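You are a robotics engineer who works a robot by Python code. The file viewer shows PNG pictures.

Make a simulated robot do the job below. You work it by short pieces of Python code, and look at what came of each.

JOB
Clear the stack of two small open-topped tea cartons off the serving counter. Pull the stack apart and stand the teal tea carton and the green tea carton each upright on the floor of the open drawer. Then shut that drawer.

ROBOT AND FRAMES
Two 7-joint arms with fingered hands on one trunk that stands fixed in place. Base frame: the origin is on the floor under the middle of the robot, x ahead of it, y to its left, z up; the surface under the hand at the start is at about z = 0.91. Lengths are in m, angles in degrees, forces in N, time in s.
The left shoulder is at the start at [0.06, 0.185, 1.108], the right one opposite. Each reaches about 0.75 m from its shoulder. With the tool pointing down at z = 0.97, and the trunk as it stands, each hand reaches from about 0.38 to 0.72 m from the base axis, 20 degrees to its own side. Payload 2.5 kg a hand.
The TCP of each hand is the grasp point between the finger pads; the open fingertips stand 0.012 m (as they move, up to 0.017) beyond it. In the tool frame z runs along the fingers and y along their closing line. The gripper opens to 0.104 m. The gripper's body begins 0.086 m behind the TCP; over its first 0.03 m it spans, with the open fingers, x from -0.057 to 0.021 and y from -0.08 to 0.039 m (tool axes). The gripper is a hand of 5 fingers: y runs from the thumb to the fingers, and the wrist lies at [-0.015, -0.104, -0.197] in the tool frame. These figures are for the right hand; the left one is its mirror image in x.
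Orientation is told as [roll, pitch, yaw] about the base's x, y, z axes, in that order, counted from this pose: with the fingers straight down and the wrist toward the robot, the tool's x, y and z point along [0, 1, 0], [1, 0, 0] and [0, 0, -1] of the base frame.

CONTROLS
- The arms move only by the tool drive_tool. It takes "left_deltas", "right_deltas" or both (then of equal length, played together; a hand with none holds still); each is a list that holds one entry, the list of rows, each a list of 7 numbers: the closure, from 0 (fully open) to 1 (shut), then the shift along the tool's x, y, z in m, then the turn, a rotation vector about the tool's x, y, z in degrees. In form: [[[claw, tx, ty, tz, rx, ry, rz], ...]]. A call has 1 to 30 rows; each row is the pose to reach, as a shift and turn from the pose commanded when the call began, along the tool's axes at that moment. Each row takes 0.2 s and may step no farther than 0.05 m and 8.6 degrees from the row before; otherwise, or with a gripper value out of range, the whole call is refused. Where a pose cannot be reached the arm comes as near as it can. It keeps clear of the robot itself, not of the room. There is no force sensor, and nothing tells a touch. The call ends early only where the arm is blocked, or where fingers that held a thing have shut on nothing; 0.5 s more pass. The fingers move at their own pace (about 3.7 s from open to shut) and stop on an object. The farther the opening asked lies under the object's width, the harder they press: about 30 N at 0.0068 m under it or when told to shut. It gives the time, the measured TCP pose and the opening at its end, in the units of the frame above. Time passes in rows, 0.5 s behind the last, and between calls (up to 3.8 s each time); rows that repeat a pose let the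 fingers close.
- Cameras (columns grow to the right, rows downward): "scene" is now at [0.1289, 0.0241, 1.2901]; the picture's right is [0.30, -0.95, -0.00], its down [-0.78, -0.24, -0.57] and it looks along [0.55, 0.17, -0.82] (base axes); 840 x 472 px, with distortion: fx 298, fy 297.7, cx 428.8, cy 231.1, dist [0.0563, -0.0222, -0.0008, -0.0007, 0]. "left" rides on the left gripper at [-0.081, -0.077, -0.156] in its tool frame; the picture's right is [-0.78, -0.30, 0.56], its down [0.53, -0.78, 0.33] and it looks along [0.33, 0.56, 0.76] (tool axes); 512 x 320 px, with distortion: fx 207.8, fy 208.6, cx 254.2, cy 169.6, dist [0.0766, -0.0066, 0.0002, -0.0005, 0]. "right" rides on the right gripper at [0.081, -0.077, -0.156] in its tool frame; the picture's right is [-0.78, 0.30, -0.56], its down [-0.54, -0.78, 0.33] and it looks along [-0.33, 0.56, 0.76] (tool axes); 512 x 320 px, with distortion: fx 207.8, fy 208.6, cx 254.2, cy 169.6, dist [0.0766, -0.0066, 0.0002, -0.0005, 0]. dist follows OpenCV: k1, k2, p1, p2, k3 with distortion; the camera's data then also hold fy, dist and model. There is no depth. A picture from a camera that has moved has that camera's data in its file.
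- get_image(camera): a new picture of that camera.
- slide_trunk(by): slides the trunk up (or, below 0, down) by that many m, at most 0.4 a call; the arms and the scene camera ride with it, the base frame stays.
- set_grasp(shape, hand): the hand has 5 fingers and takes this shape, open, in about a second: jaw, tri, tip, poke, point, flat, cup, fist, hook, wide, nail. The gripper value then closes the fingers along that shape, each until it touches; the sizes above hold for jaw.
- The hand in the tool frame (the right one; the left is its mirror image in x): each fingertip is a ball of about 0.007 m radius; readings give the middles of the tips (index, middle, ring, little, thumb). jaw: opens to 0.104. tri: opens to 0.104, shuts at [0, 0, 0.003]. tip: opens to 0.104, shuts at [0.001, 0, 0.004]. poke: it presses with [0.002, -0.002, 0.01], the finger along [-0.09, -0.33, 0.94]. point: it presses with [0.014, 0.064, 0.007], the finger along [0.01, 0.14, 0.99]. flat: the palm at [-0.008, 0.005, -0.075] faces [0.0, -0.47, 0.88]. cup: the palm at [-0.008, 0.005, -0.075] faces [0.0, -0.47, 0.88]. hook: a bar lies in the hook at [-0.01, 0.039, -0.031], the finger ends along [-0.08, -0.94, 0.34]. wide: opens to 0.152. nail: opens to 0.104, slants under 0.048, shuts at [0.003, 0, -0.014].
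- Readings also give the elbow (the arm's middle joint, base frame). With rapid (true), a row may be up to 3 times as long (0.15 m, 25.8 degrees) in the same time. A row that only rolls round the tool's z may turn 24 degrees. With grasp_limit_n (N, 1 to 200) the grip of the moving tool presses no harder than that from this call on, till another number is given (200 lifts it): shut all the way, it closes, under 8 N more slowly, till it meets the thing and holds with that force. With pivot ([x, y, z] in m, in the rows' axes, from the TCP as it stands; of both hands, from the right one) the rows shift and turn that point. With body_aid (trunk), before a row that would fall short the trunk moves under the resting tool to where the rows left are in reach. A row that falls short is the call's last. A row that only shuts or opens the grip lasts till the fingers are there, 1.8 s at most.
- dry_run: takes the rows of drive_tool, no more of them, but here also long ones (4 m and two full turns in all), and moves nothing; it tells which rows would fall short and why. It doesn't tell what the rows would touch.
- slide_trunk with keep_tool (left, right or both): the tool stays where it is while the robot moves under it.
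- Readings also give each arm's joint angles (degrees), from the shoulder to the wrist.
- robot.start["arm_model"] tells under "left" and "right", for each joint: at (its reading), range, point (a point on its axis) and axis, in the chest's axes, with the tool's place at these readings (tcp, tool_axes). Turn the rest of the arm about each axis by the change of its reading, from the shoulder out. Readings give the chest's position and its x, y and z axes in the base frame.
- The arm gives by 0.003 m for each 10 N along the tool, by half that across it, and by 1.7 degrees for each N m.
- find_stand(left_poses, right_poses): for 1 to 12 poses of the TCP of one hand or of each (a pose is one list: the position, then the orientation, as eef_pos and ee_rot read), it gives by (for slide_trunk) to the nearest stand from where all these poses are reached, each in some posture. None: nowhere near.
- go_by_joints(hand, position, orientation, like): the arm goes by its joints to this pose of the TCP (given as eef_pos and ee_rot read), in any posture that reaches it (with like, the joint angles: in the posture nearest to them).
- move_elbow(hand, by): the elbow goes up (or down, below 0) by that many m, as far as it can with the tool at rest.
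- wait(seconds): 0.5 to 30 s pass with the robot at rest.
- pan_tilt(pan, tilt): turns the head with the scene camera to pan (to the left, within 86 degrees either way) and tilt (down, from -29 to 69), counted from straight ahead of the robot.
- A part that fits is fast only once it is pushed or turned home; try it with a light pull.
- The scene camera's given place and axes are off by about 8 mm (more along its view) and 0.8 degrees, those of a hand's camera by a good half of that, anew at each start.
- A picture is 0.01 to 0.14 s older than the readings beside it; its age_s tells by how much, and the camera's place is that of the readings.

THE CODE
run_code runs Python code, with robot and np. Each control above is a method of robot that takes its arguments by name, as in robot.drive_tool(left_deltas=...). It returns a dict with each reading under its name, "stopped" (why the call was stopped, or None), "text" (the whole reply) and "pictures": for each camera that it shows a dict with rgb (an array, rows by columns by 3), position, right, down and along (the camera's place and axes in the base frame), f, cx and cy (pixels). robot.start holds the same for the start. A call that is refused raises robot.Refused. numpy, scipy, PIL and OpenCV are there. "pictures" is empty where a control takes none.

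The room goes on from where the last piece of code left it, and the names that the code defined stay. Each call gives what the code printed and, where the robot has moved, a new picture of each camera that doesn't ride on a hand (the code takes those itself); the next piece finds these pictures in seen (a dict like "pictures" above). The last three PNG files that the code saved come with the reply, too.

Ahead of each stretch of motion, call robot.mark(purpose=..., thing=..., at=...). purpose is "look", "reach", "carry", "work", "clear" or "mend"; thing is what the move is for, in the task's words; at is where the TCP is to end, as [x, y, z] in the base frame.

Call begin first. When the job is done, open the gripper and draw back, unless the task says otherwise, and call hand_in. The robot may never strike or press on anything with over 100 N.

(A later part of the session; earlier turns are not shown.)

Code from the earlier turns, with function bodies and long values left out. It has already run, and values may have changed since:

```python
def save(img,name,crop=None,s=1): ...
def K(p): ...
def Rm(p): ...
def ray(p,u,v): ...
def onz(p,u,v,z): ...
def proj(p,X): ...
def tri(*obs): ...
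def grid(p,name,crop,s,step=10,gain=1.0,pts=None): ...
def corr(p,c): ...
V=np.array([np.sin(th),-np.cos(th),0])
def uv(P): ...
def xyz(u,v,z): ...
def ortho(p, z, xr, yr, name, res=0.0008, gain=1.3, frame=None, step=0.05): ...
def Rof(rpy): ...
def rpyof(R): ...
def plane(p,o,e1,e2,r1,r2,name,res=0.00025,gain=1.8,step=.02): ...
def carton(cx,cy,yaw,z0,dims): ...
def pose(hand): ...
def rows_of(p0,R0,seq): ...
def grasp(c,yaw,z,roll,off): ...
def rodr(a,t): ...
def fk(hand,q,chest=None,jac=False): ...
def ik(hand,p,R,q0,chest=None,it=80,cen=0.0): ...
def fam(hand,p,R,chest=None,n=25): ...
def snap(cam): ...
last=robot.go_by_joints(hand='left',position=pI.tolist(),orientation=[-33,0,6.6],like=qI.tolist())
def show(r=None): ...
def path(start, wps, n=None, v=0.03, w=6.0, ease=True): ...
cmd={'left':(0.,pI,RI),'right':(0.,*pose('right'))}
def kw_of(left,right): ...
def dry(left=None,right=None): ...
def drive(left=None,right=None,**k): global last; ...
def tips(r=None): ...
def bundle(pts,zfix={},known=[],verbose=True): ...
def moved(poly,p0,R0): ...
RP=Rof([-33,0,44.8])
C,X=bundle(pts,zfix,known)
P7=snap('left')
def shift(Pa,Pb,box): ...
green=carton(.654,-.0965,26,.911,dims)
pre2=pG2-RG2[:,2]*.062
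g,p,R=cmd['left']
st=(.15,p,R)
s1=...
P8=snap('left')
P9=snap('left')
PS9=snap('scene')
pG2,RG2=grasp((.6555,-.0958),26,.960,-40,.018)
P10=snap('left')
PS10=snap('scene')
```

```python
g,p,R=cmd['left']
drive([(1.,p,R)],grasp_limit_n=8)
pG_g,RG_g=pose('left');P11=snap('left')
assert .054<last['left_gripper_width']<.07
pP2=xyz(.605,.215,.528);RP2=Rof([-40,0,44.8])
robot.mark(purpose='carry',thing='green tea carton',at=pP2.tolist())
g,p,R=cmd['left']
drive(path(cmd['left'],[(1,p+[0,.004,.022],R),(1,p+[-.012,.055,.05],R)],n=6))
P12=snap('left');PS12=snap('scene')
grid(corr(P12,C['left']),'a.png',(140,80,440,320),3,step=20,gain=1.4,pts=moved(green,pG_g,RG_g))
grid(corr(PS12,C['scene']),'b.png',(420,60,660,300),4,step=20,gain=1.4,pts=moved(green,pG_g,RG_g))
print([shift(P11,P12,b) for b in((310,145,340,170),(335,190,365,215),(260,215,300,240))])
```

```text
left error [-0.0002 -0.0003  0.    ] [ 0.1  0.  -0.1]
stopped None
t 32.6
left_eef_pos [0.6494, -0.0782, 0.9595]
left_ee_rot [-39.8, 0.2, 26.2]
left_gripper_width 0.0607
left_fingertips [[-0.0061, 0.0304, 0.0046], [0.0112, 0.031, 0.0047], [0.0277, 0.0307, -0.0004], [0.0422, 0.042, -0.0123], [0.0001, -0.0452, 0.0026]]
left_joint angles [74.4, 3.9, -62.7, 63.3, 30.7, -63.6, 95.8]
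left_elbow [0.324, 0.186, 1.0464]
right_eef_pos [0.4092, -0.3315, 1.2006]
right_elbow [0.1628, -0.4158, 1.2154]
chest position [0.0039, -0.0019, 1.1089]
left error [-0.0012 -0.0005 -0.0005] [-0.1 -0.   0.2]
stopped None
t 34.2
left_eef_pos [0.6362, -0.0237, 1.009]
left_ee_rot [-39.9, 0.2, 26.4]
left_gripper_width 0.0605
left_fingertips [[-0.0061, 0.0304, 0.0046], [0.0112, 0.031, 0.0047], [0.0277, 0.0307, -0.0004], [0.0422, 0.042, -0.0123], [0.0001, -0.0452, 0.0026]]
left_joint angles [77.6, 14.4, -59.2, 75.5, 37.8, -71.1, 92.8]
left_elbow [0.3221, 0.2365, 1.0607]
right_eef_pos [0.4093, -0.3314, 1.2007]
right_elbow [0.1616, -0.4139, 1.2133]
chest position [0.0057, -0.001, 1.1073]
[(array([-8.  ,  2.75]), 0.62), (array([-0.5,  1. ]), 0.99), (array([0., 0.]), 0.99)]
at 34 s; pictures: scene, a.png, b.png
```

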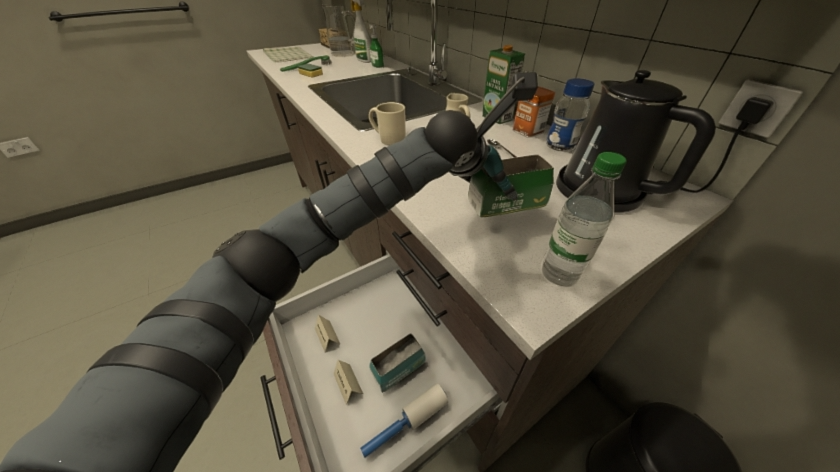

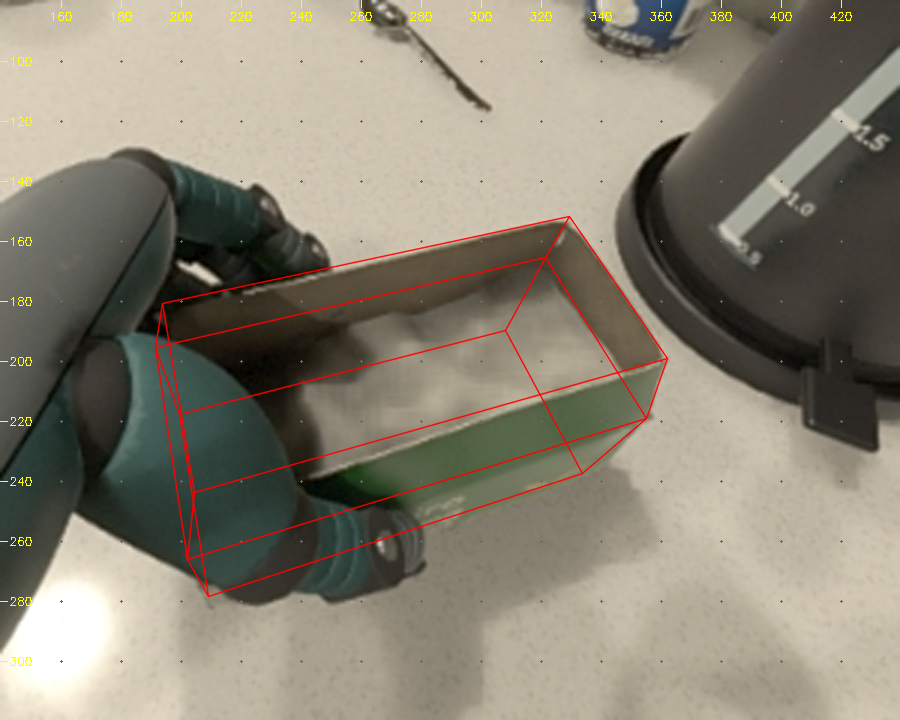

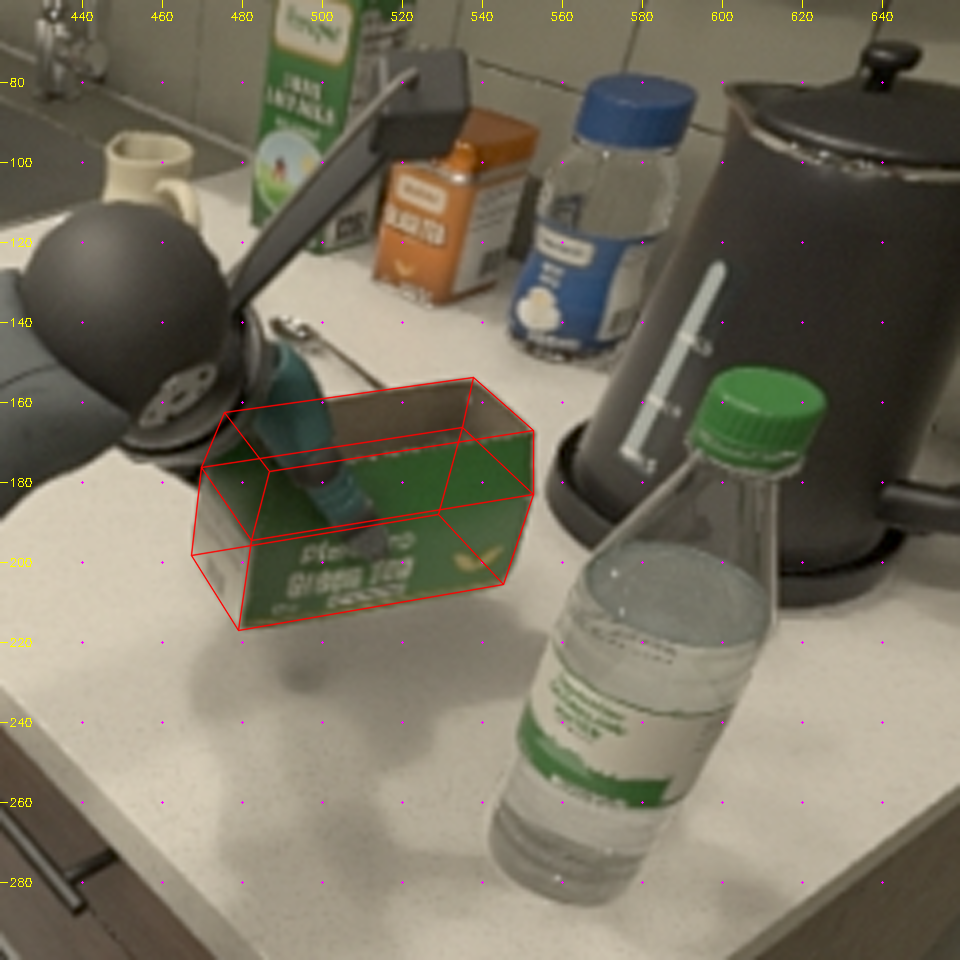

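```python
RS=Rof([-65,0,44.8])
for dz in(-.10,-.14):
    ch=np.array([.003,0,1.108+dz]);q=np.array([21,21,-40,55,-10,-26,110.]);print(dz)
    for nm,p,R in(('place',pP2,RP2),('up',xyz(.58,.16,.66),RP2),('over',xyz(.42,-.06,.68),Rof([-52,0,44.8])),('start',xyz(.34,-.085,.535),RS),('mid',xyz(.34,.15,.535),RS),('end',xyz(.34,.356,.535),RS)):
        q,e,P=ik('left',p,R,q,ch,cen=.1);print(nm,q.round(0),round(e,4),'elbow',P[3].round(3),'wrist',P[5].round(3))
print(robot.find_stand(left_poses=[list(pP2)+[-40,0,44.8],list(xyz(.34,-.085,.535))+[-65,0,44.8],list(xyz(.34,.356,.535))+[-65,0,44.8]])['text'])
wps=[(1,xyz(.51,.32,1.018),Rof([-40,0,35])),(1,xyz(.565,.19,.97),Rof([-40,0,43])),(1,xyz(.60,.18,.77),RP2)]
sq=path(cmd['left'],wps,v=.036);print(len(sq));dry(sq)
for g,p,R in sq:
    q=np.vstack([(a-pG_g)@RG_g@R.T+p for a in green]);print(uv(p).round(3),'vmax %.3f zmin %.3f'%((q@V).max(),q[:,2].min()))
```

```text
-0.1
place [ 26.  25. -28.  45.  19. -13.  74.] 0.0 elbow [0.185 0.289 0.792] wrist [0.409 0.298 0.669]
up [  5.  37.  -7.  95.  23. -44.  73.] 0.0 elbow [0.098 0.346 0.795] wrist [0.353 0.32  0.801]
over [-64.  36.  33. 123.  -1.   6. 112.] 0.1276 elbow [-0.124  0.351  0.9  ] wrist [0.112 0.382 0.806]
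start [-50.  29.  -1.  73.  14.  48.  88.] 0.0 elbow [-0.11   0.314  0.841] wrist [-0.023  0.358  0.605]
mid [-29.  11. -11.  86.  30.  16.  53.] 0.0 elbow [-0.052  0.232  0.766] wrist [0.142 0.191 0.605]
end [  3. -10. -17.  55.  54.  18.  18.] 0.0 elbow [0.092 0.131 0.745] wrist [0.288 0.045 0.605]
-0.14
place [ 22.  29. -24.  60.  18. -24.  76.] 0.0 elbow [0.167 0.306 0.752] wrist [0.409 0.298 0.669]
up [  6.  41.  -6. 101.  26. -51.  76.] 0.0 elbow [0.103 0.361 0.768] wrist [0.353 0.32  0.801]
over [-64.  30.  45. 131. -37.   9. 152.] 0.1786 elbow [-0.138  0.332  0.856] wrist [0.11  0.382 0.814]
start [-58.  19.  17.  86. -11.  42. 105.] 0.0 elbow [-0.144  0.276  0.815] wrist [-0.023  0.358  0.605]
mid [-35.   6.  -4.  99.   7.   7.  71.] 0.0 elbow [-0.076  0.212  0.736] wrist [0.142 0.191 0.605]
end [ -4. -21.   1.  71.   9.   3.  42.] 0.0145 elbow [0.061 0.088 0.715] wrist [0.287 0.054 0.601]
by: -0.3
17
every row is in reach
left fingertips at the last pose, as now bent (base frame): [[0.582, 0.311, 0.77], [0.573, 0.321, 0.759], [0.562, 0.332, 0.751], [0.557, 0.353, 0.751], [0.524, 0.262, 0.767]]
[0.441 0.454 1.011] vmax 0.544 zmin 0.962
[0.453 0.433 1.014] vmax 0.523 zmin 0.965
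[0.469 0.403 1.016] vmax 0.492 zmin 0.968
[0.484 0.372 1.018] vmax 0.462 zmin 0.969
[0.499 0.342 1.018] vmax 0.431 zmin 0.969
[0.514 0.312 1.018] vmax 0.401 zmin 0.969
[0.528 0.276 1.012] vmax 0.365 zmin 0.964
[0.543 0.24  1.002] vmax 0.327 zmin 0.953
[0.555 0.209 0.988] vmax 0.296 zmin 0.939
[0.564 0.191 0.972] vmax 0.277 zmin 0.923
[0.571 0.184 0.953] vmax 0.271 zmin 0.904
[0.577 0.179 0.927] vmax 0.265 zmin 0.878
[0.582 0.176 0.895] vmax 0.261 zmin 0.847
[0.588 0.174 0.859] vmax 0.260 zmin 0.810
[0.594 0.175 0.817] vmax 0.261 zmin 0.768
[0.598 0.178 0.786] vmax 0.264 zmin 0.737
[0.6  0.18 0.77] vmax 0.266 zmin 0.721
at 34 s; pictures: scene
```

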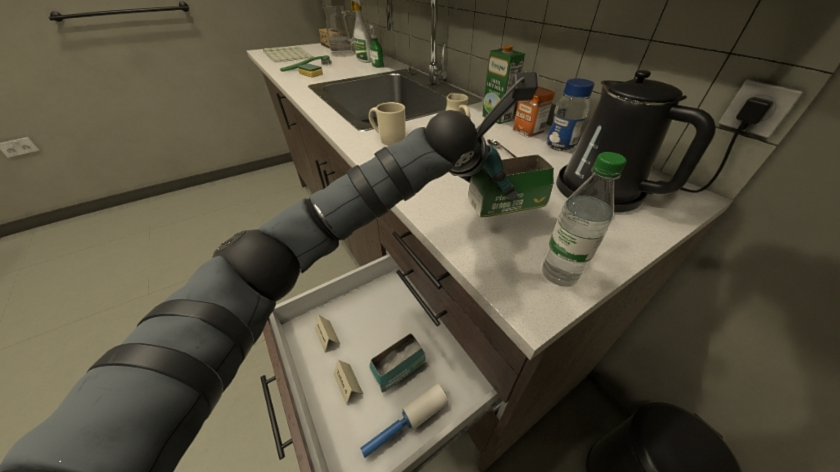

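```python
RS=Rof([-55,0,44.8]);ch=np.array([.003,0,1.108-.16]);q=np.array([21,21,-40,55,-10,-26,110.]);ok=True
for nm,p,R in(('place',pP2,RP2),('up',xyz(.59,.16,.63),RP2),('over',xyz(.55,-.04,.66),Rof([-50,0,44.8])),('start',xyz(.52,-.075,.56),RS),('mid',xyz(.52,.15,.56),RS),('end',xyz(.52,.36,.56),RS)):
    q,e,P=ik('left',p,R,q,ch,cen=.1);print(nm,q.round(0),round(e,4),'elbow',P[3].round(3),'wrist',P[5].round(3));ok&=e<1e-3
assert ok
robot.mark(purpose='carry',thing='green tea carton',at=pP2.tolist())
drive(sq)
assert last['stopped'] is None
last=robot.slide_trunk(by=-.16);show()
cmd['left']=(1.,*pose('left'));cmd['right']=(0.,*pose('right'))
P13=snap('left');PS13=snap('scene')
gr=[(a-pG_g)@RG_g@RP2.T+pP2 for a in green]
grid(corr(P13,C['left']),'a.png',(0,0,512,320),3,step=20,gain=1.3,pts=moved(green,pG_g,RG_g)[2:3]+gr[:1])
grid(corr(PS13,C['scene']),'b.png',(220,150,560,472),3,step=20,gain=1.4,pts=gr[:1])
print([shift(P12,P13,b) for b in((310,145,340,170),(335,190,365,215),(260,215,300,240))])
```

```text
place [ 21.  30. -24.  66.  18. -28.  77.] 0.0 elbow [0.162 0.315 0.734] wrist [0.409 0.298 0.669]
up [  8.  41.  -8.  98.  26. -48.  75.] 0.0 elbow [0.107 0.361 0.749] wrist [0.36  0.327 0.771]
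over [-25.  25.  49. 108.  71. -56.  23.] 0.0 elbow [-0.03   0.311  0.727] wrist [0.175 0.456 0.775]
start [-20.  12.  55.  87.  84. -59. -11.] 0.0 elbow [-0.019  0.257  0.699] wrist [0.122 0.467 0.661]
mid [-11.  15.  12.  96.  41. -28.  40.] 0.0 elbow [0.031 0.258 0.689] wrist [0.281 0.307 0.661]
end [ 22.  -0.  -6.  63.  -5. -22.  75.] 0.0 elbow [0.178 0.181 0.705] wrist [0.429 0.158 0.661]
left error [ 0.0022  0.0018 -0.0012] [ 0.1 -0.2 -0.3]
stopped None
t 38.1
left_eef_pos [0.5548, 0.2969, 0.7688]
left_ee_rot [-40.1, -0.2, 44.5]
left_gripper_width 0.0624
left_fingertips [[-0.0061, 0.0304, 0.0046], [0.0112, 0.031, 0.0047], [0.0277, 0.0307, -0.0004], [0.0422, 0.042, -0.0123], [0.0001, -0.0452, 0.0026]]
left_joint angles [32.2, 59.2, -53.1, 90.1, 19.6, -34.0, 111.5]
left_elbow [0.1487, 0.41, 0.9852]
right_eef_pos [0.409, -0.3287, 1.1996]
right_elbow [0.1621, -0.4148, 1.2132]
chest position [0.0036, 0.0004, 1.1083]
stopped None
t 40.6
left_eef_pos [0.5539, 0.2964, 0.6108]
left_ee_rot [-40.1, -0.1, 44.6]
left_gripper_width 0.0624
left_fingertips [[-0.0061, 0.0304, 0.0046], [0.0112, 0.031, 0.0047], [0.0277, 0.0307, -0.0004], [0.0422, 0.042, -0.0123], [0.0001, -0.0452, 0.0026]]
left_joint angles [32.2, 59.3, -53.0, 90.2, 19.6, -34.2, 111.6]
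left_elbow [0.1528, 0.4079, 0.8273]
right_eef_pos [0.4092, -0.3283, 1.0414]
right_elbow [0.1615, -0.4138, 1.057]
chest position [0.0034, 0.0007, 0.9487]
[(array([-0.25,  0.25]), 0.97), (array([ 0.  , -0.25]), 0.93), (array([-6.75,  2.  ]), 0.95)]
at 41 s; pictures: scene, a.png, b.png
```

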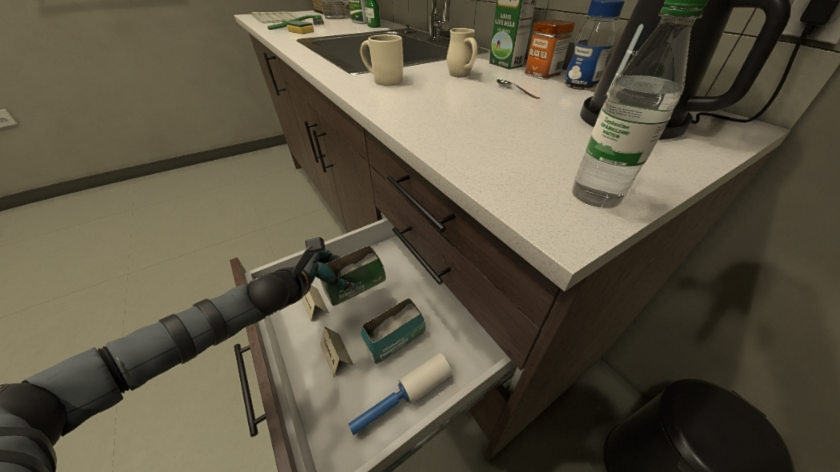

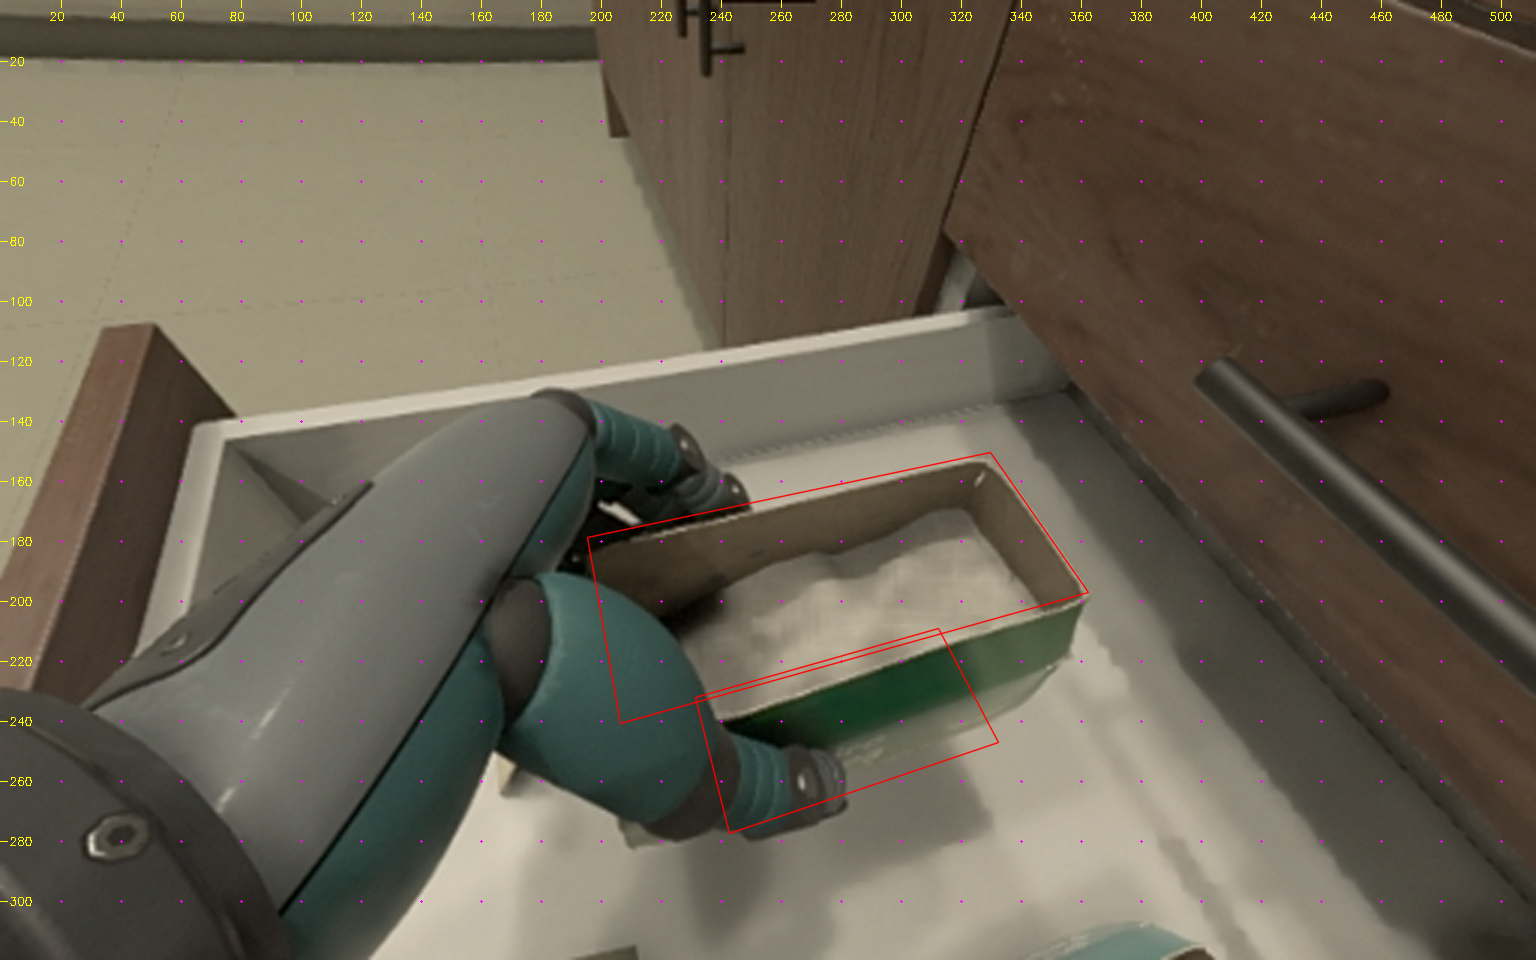

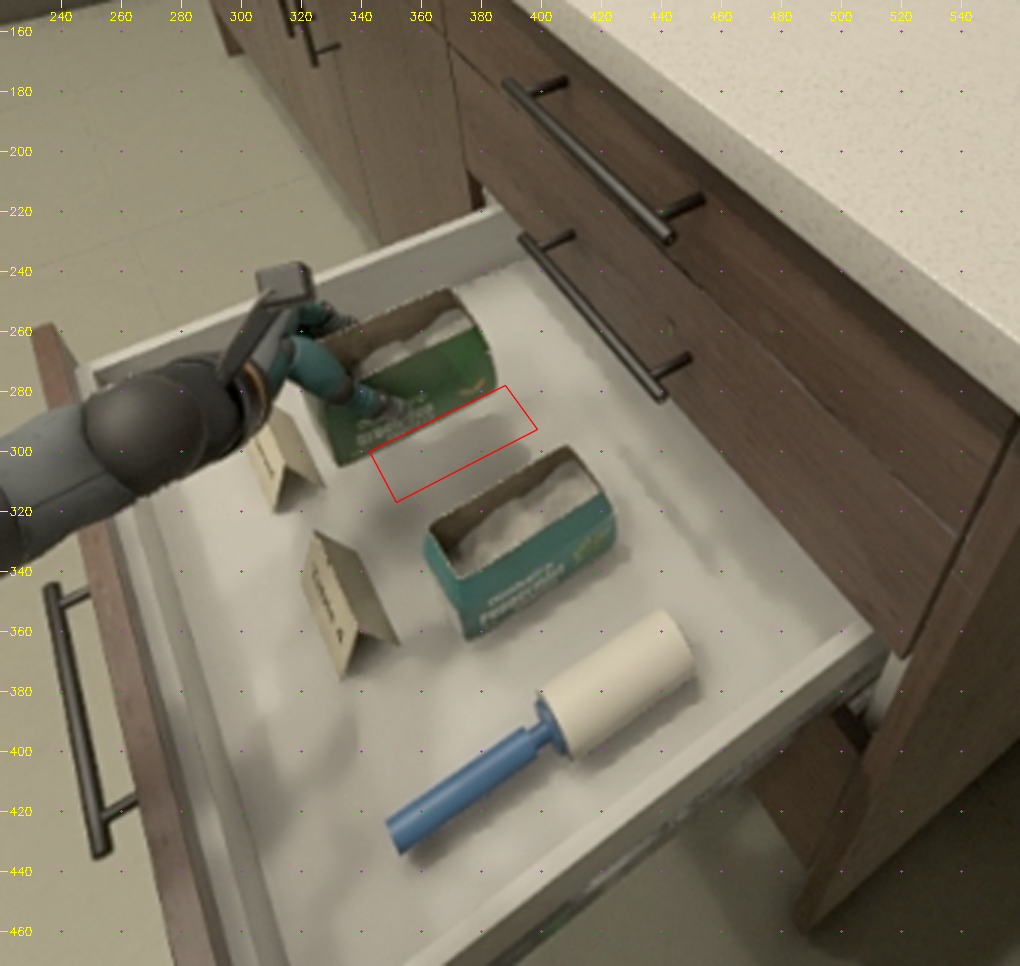

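```python
pP2=xyz(.605,.217,.528)
sq=path(cmd['left'],[(1,pP2+[0,0,.032],RP2),(1,pP2+[0,0,.004],RP2)],n=7)+[(1,pP2+[0,0,.002],RP2),(1,pP2,RP2)]
robot.mark(purpose='carry',thing='green tea carton',at=pP2.tolist())
drive(sq)
P14=snap('left');PS14=snap('scene')
grid(corr(P14,C['left']),'a.png',(100,40,480,320),3,step=20,gain=1.3)
grid(corr(PS14,C['scene']),'b.png',(280,230,460,390),6,step=20,gain=1.3)
print([shift(P13,P14,b) for b in((310,145,340,170),(335,190,365,215))])
```

```text
left error [ 0.0002 -0.0023 -0.0028] [-0.  -0.1 -0.2]
stopped None
t 43.4
left_eef_pos [0.5824, 0.27, 0.5252]
left_ee_rot [-40.1, -0.1, 44.6]
left_gripper_width 0.0602
left_fingertips [[-0.0049, 0.0312, 0.0032], [0.0112, 0.031, 0.0047], [0.0269, 0.031, -0.0004], [0.0422, 0.042, -0.0123], [0.0001, -0.0452, 0.0026]]
left_joint angles [31.2, 41.3, -51.7, 66.9, 9.3, -24.7, 110.4]
left_elbow [0.1772, 0.3504, 0.7725]
right_eef_pos [0.4084, -0.3293, 1.04]
right_elbow [0.1615, -0.4138, 1.057]
chest position [0.0037, 0.0004, 0.9487]
[(array([ 0.  , -0.25]), 0.96), (array([-0.25,  0.  ]), 0.91)]
at 43 s; pictures: scene, a.png, b.png
```

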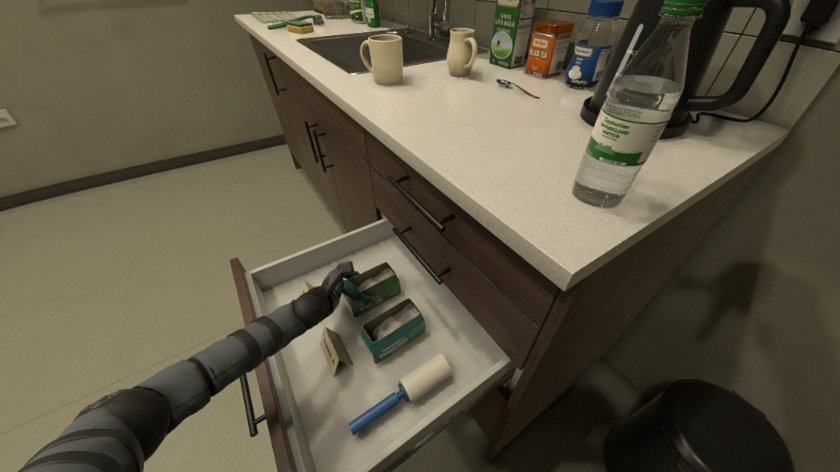

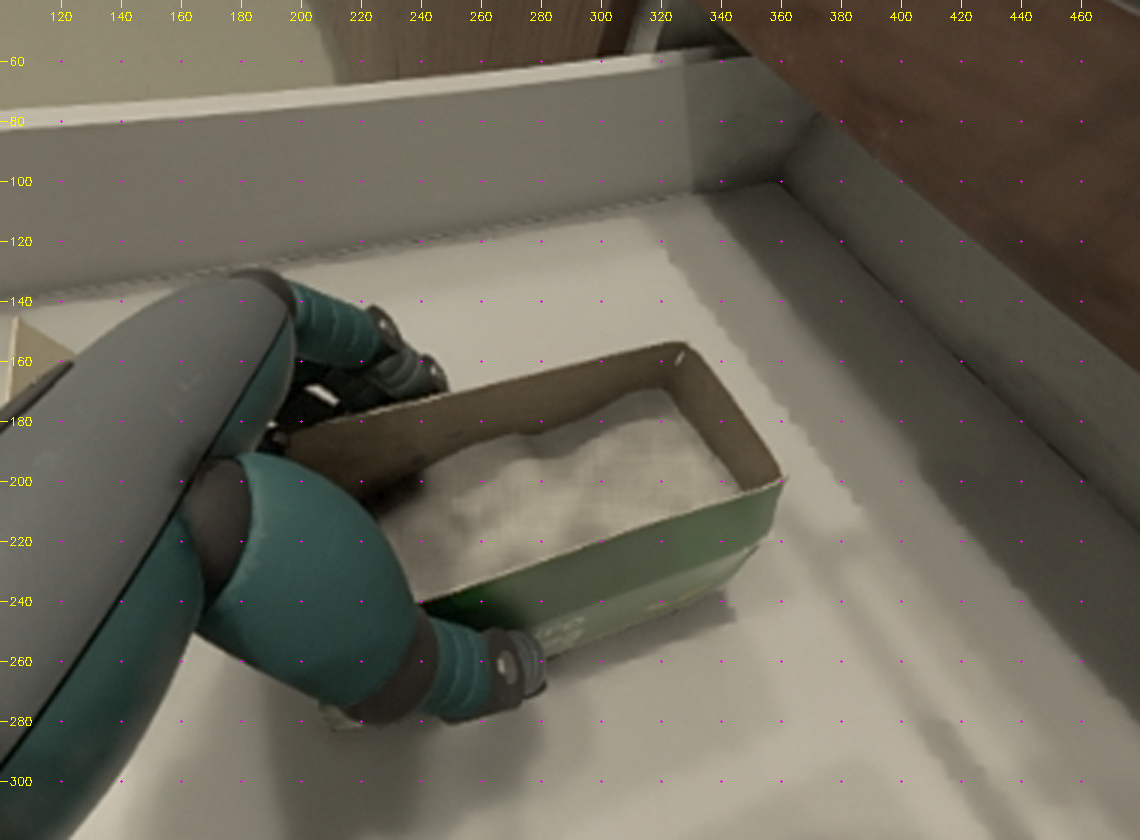

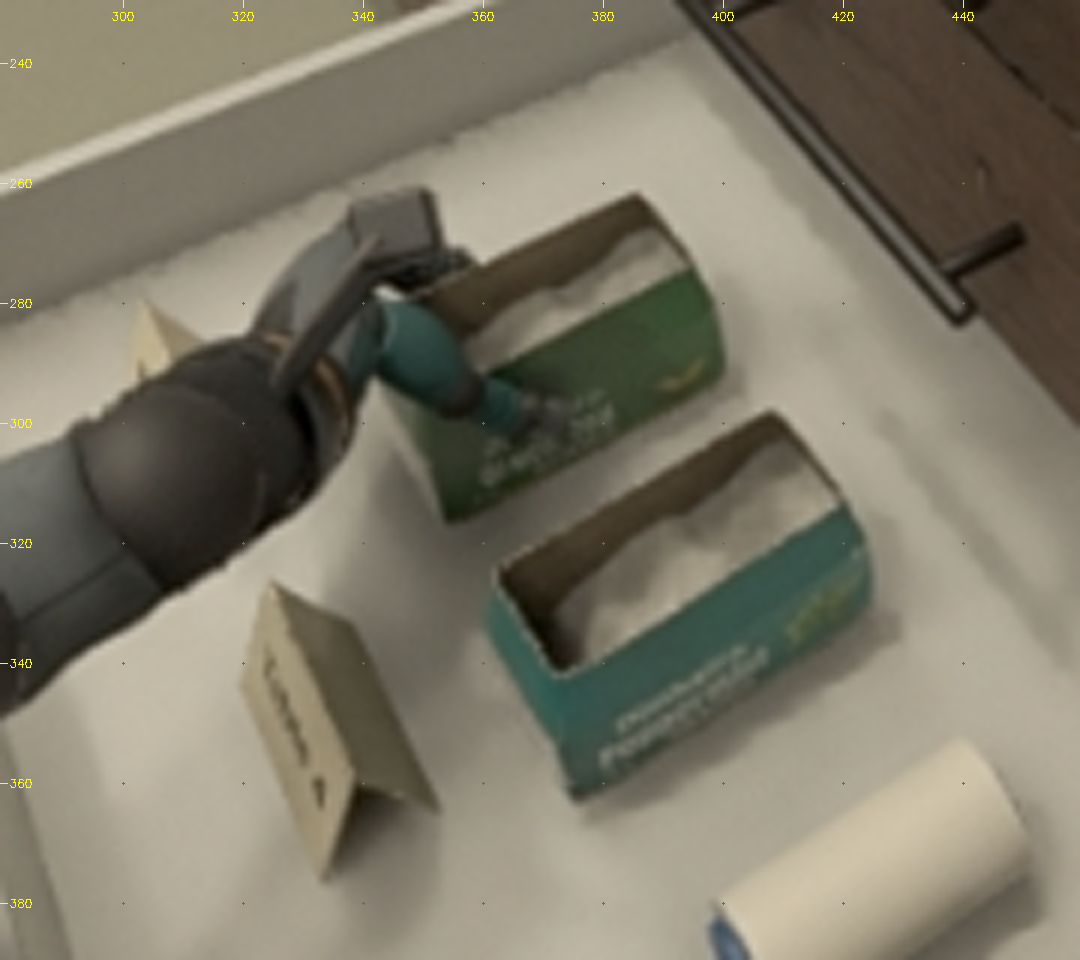

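```python
print([shift(P7,P8,b) for b in((305,140,338,166),(330,182,362,212),(280,155,345,205))])
grid(corr(P7,C['left']),'a.png',(180,130,380,290),5,step=10,gain=1.5)
grid(corr(P8,C['left']),'b.png',(180,130,380,290),5,step=10,gain=1.5)
c14=corr(P14,C['left'])
ln=[np.array([xyz(.7745,v,z) for v in np.linspace(0,.4,20)]) for z in(.555,.479,.47)]
grid(c14,'c.png',(0,0,512,320),3,step=20,gain=1.3,pts=ln+[[X['card1 ridge far']],[X['wall top inner corner']],[X['floor corner']]])
```

```text
[(array([-0.5 ,  1.75]), 1.0), (array([-0.25,  2.75]), 0.98), (array([-0.25,  2.  ]), 0.98)]
at 43 s; pictures: a.png, b.png, c.png
```

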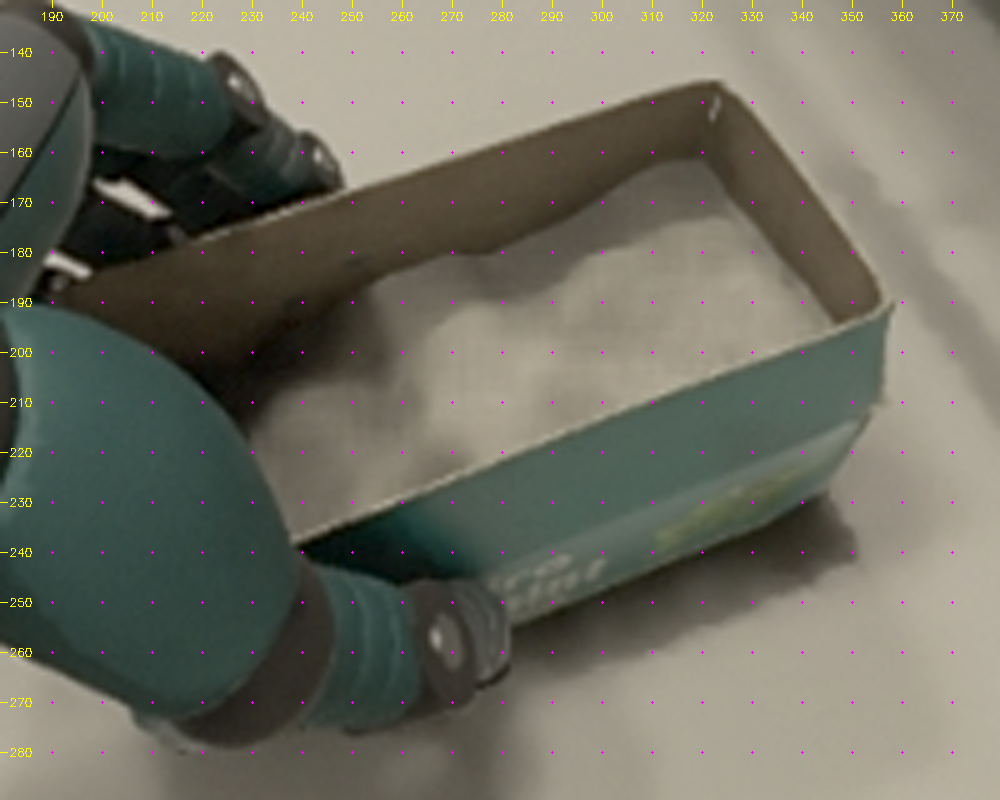

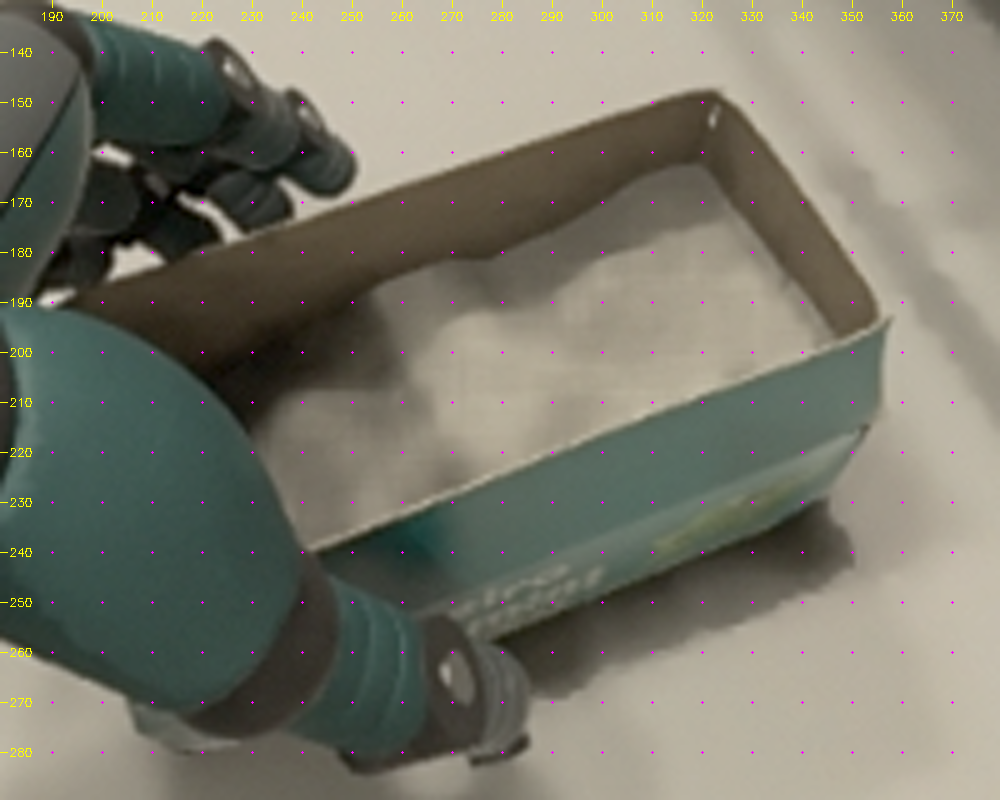

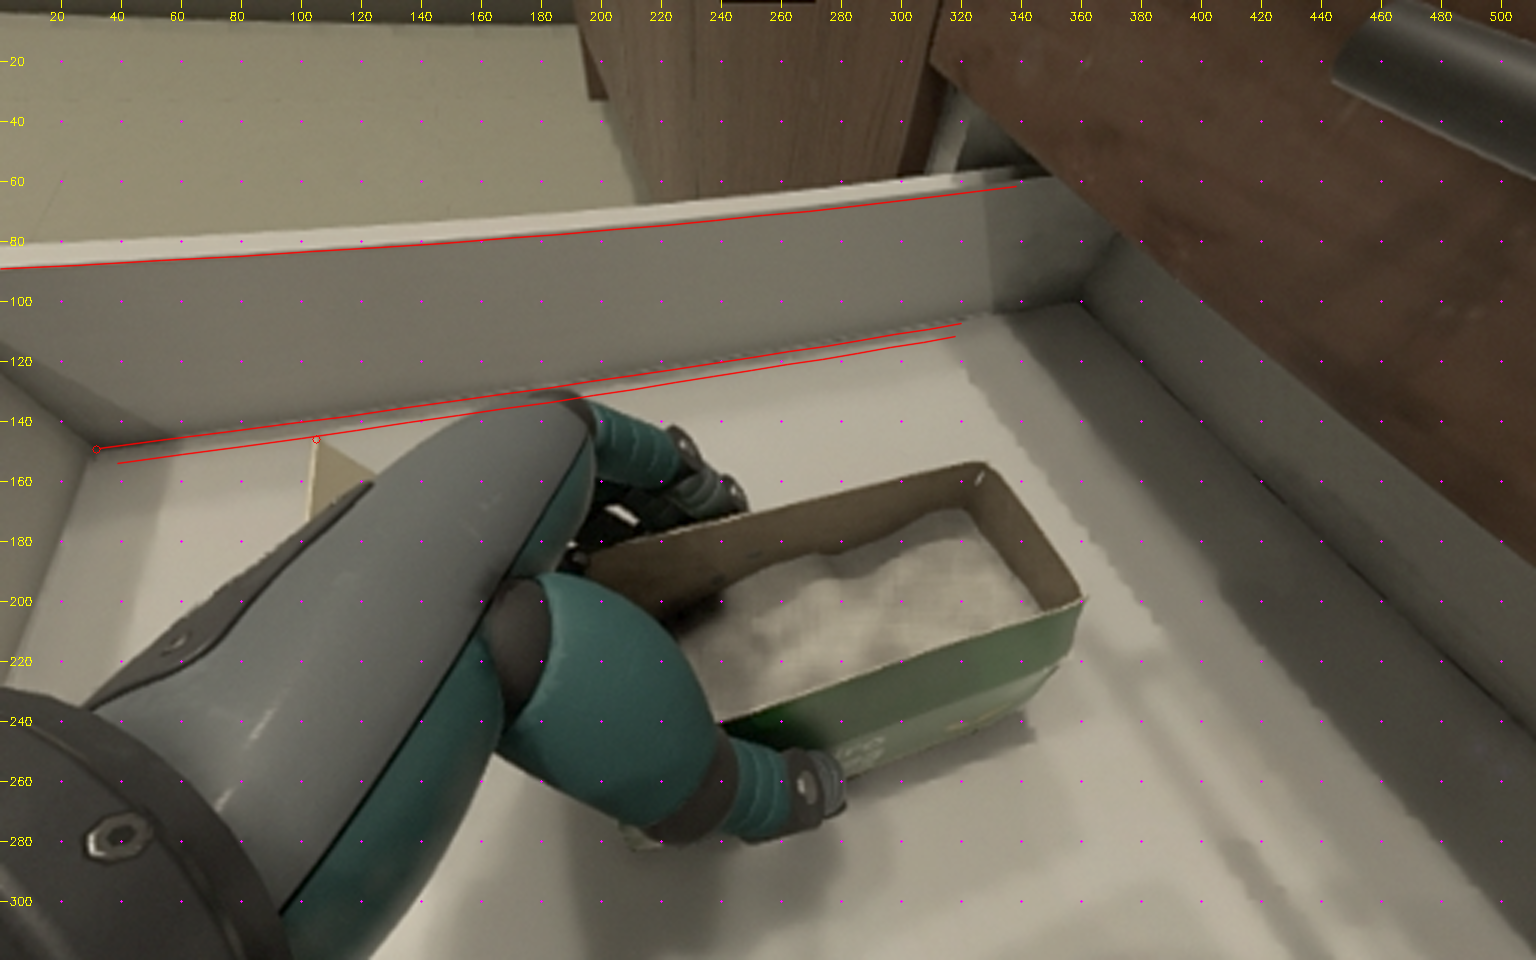

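```python
g,p,R=cmd['left'];st=(.15,p,R)
pS=xyz(.52,-.066,.566)
s2=[st]+path(st,[(.15,xyz(.604,.20,.59),RP2),(.3,xyz(.585,.11,.652),Rof([-44,0,44.8])),(.5,xyz(.545,-.035,.652),Rof([-52,0,44.8])),(.5,xyz(.524,-.078,.605),RS),(.5,pS,RS)],v=.034)
for a in s2: print(uv(a[1]).round(3))
d=robot.dry_run(**kw_of(s2+[(.5,xyz(.52,v,.562),RS) for v in(0,.1,.2,.3,.365)],None));print(d['text'])
assert 'every row' in d['text']
robot.mark(purpose='clear',thing='green tea carton',at=p.tolist())
drive(s2[:1]);P15=snap('left')
print([shift(P14,P15,b) for b in((310,145,340,170),(335,190,365,215))])
assert last['left_gripper_width']>.08
robot.mark(purpose='reach',thing='drawer',at=pS.tolist())
drive(s2[1:])
P16=snap('left');PS16=snap('scene')
grid(corr(P16,C['left']),'a.png',(0,0,512,320),3,step=20,gain=1.4,pts=[np.array([xyz(u,-.032,.585) for u in np.linspace(.35,.818,20)]),np.array([xyz(u,-.07,.5146) for u in np.linspace(.422,.622,20)])])
grid(corr(PS16,C['scene']),'b.png',(140,150,560,472),3,step=20,gain=1.4)
```

```text
[0.604 0.219 0.525]
[0.604 0.217 0.538]
[0.604 0.212 0.562]
[0.604 0.2   0.591]
[0.601 0.18  0.616]
[0.595 0.15  0.638]
[0.587 0.119 0.651]
[0.58  0.088 0.652]
[0.572 0.054 0.652]
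[0.563 0.02  0.652]
[ 0.553 -0.013  0.652]
[ 0.543 -0.04   0.651]
[ 0.53  -0.067  0.63 ]
[ 0.524 -0.078  0.6  ]
[ 0.521 -0.072  0.578]
[ 0.52  -0.066  0.566]
every row is in reach
left fingertips at the last pose, as now bent (base frame): [[0.653, 0.125, 0.565], [0.647, 0.132, 0.552], [0.638, 0.141, 0.541], [0.633, 0.162, 0.535], [0.597, 0.074, 0.561]]
left error [ 0.0005 -0.0001  0.0013] [0. 0. 0.]
stopped None
t 44.9
left_eef_pos [0.5829, 0.2699, 0.5265]
left_ee_rot [-40.1, -0.1, 44.6]
left_gripper_width 0.0924
left_fingertips [[-0.0059, 0.0511, 0.0033], [0.0106, 0.0508, 0.0041], [0.0275, 0.0524, 0.001], [0.043, 0.0509, -0.0164], [0.0003, -0.0582, 0.0017]]
left_joint angles [31.4, 41.1, -51.8, 66.4, 9.4, -24.4, 110.2]
left_elbow [0.1822, 0.3504, 0.7715]
right_eef_pos [0.4083, -0.3294, 1.0399]
right_elbow [0.1615, -0.4138, 1.057]
chest position [0.0034, 0.0003, 0.9487]
[(array([ 0.  , -0.75]), 1.0), (array([-0.5 , -0.25]), 0.99)]
left error [-0.0007 -0.0009 -0.0009] [-0.2  0.2 -0. ]
stopped None
t 50.6
left_eef_pos [0.3218, 0.4123, 0.5651]
left_ee_rot [-55.0, 0.3, 44.8]
left_gripper_width 0.0534
left_fingertips [[-0.0059, 0.0335, 0.0044], [0.0107, 0.0331, 0.0035], [0.0263, 0.0341, 0.0006], [0.0419, 0.0358, -0.0126], [0.0003, -0.0338, 0.0034]]
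left_joint angles [-37.1, 27.2, 35.8, 90.4, 106.5, -34.6, -10.1]
left_elbow [-0.0716, 0.3187, 0.7539]
right_eef_pos [0.4083, -0.3289, 1.04]
right_elbow [0.162, -0.4126, 1.0522]
chest position [0.0011, -0.001, 0.9482]
at 51 s; pictures: scene, a.png, b.png
```

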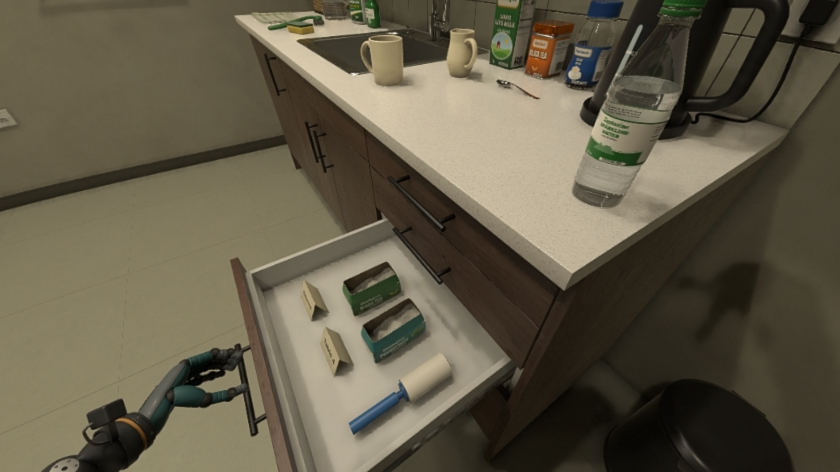

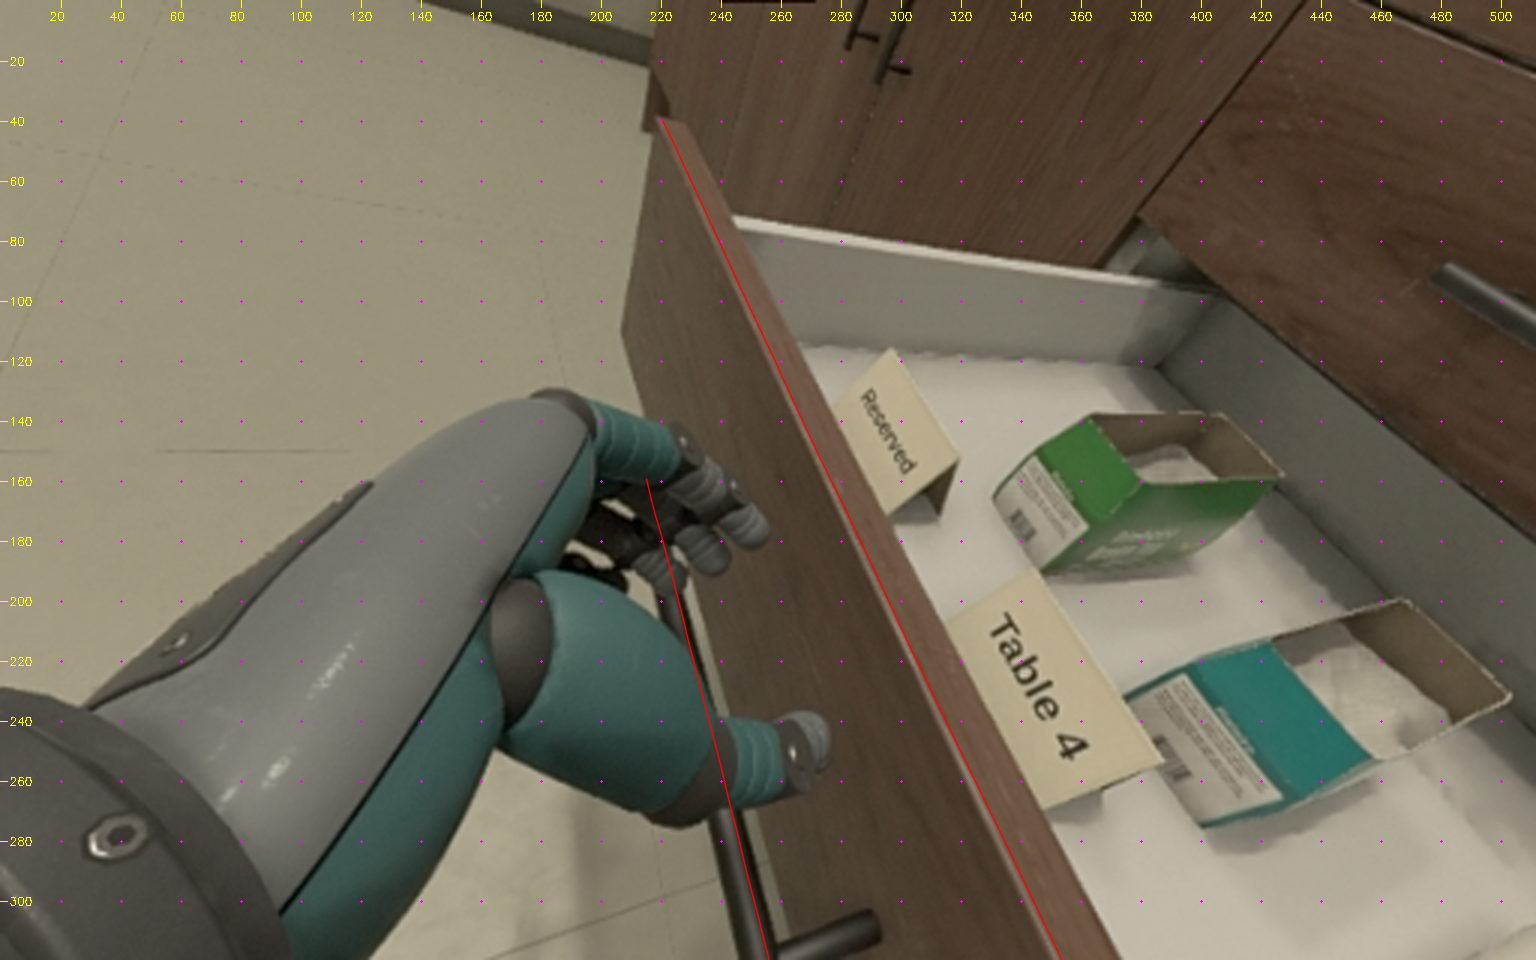

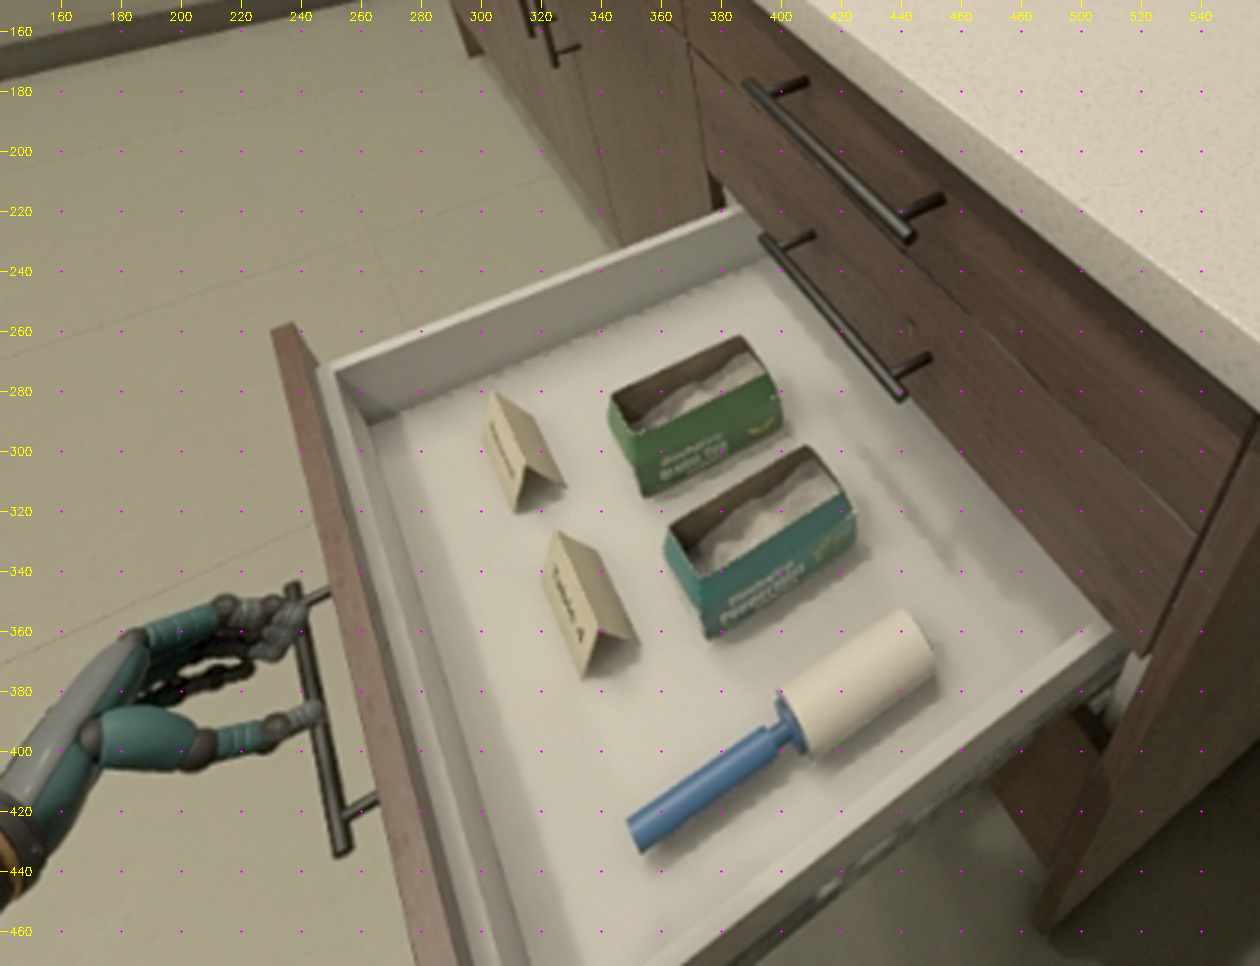

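```python
robot.mark(purpose='work',thing='drawer',at=xyz(.52,.355,.563).tolist())
vs=[-.058,-.05,-.043,-.034,-.021,-.004,.016,.036,.056,.076,.095,.110,.120,.125]
sq=[(.5,xyz(.52,v,.564),RS) for v in vs]
drive(sq)
print(uv(np.array(last['left_eef_pos'])),[uv(t) for t in tips()])
P17=snap('left');PS17=snap('scene')
vf=uv(np.array(last['left_eef_pos']))[1]+.014
ln=[np.array([xyz(u,vf,.585) for u in np.linspace(.35,.818,20)]),np.array([xyz(u,.366,.588) for u in np.linspace(.35,.818,20)])]
grid(corr(P17,C['left']),'a.png',(0,0,512,320),3,step=20,gain=1.6,pts=ln)
grid(corr(PS17,C['scene']),'b.png',(200,150,560,472),3,step=20,gain=1.4,pts=ln)
```

```text
left error [-0.0017  0.0025  0.0013] [0.1 0.1 0.3]
stopped None
t 53.9
left_eef_pos [0.4554, 0.2802, 0.5653]
left_ee_rot [-54.8, 0.0, 45.1]
left_gripper_width 0.0529
left_fingertips [[-0.0059, 0.0335, 0.0044], [0.0107, 0.0331, 0.0035], [0.0263, 0.0341, 0.0006], [0.0419, 0.0358, -0.0126], [0.0003, -0.0338, 0.0034]]
left_joint angles [-15.1, 18.0, 14.1, 98.2, 46.0, -27.5, 38.3]
left_elbow [0.0111, 0.272, 0.6986]
right_eef_pos [0.4081, -0.329, 1.0401]
right_elbow [0.162, -0.4126, 1.0522]
chest position [0.0014, -0.0011, 0.948]
[0.5206 0.1221 0.5653] [array([0.5541, 0.1289, 0.5676]), array([0.5537, 0.1186, 0.5545]), array([0.5546, 0.1072, 0.5435]), array([0.5562, 0.0874, 0.5383]), array([0.4868, 0.1249, 0.5631])]
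at 54 s; pictures: scene, a.png, b.png
```

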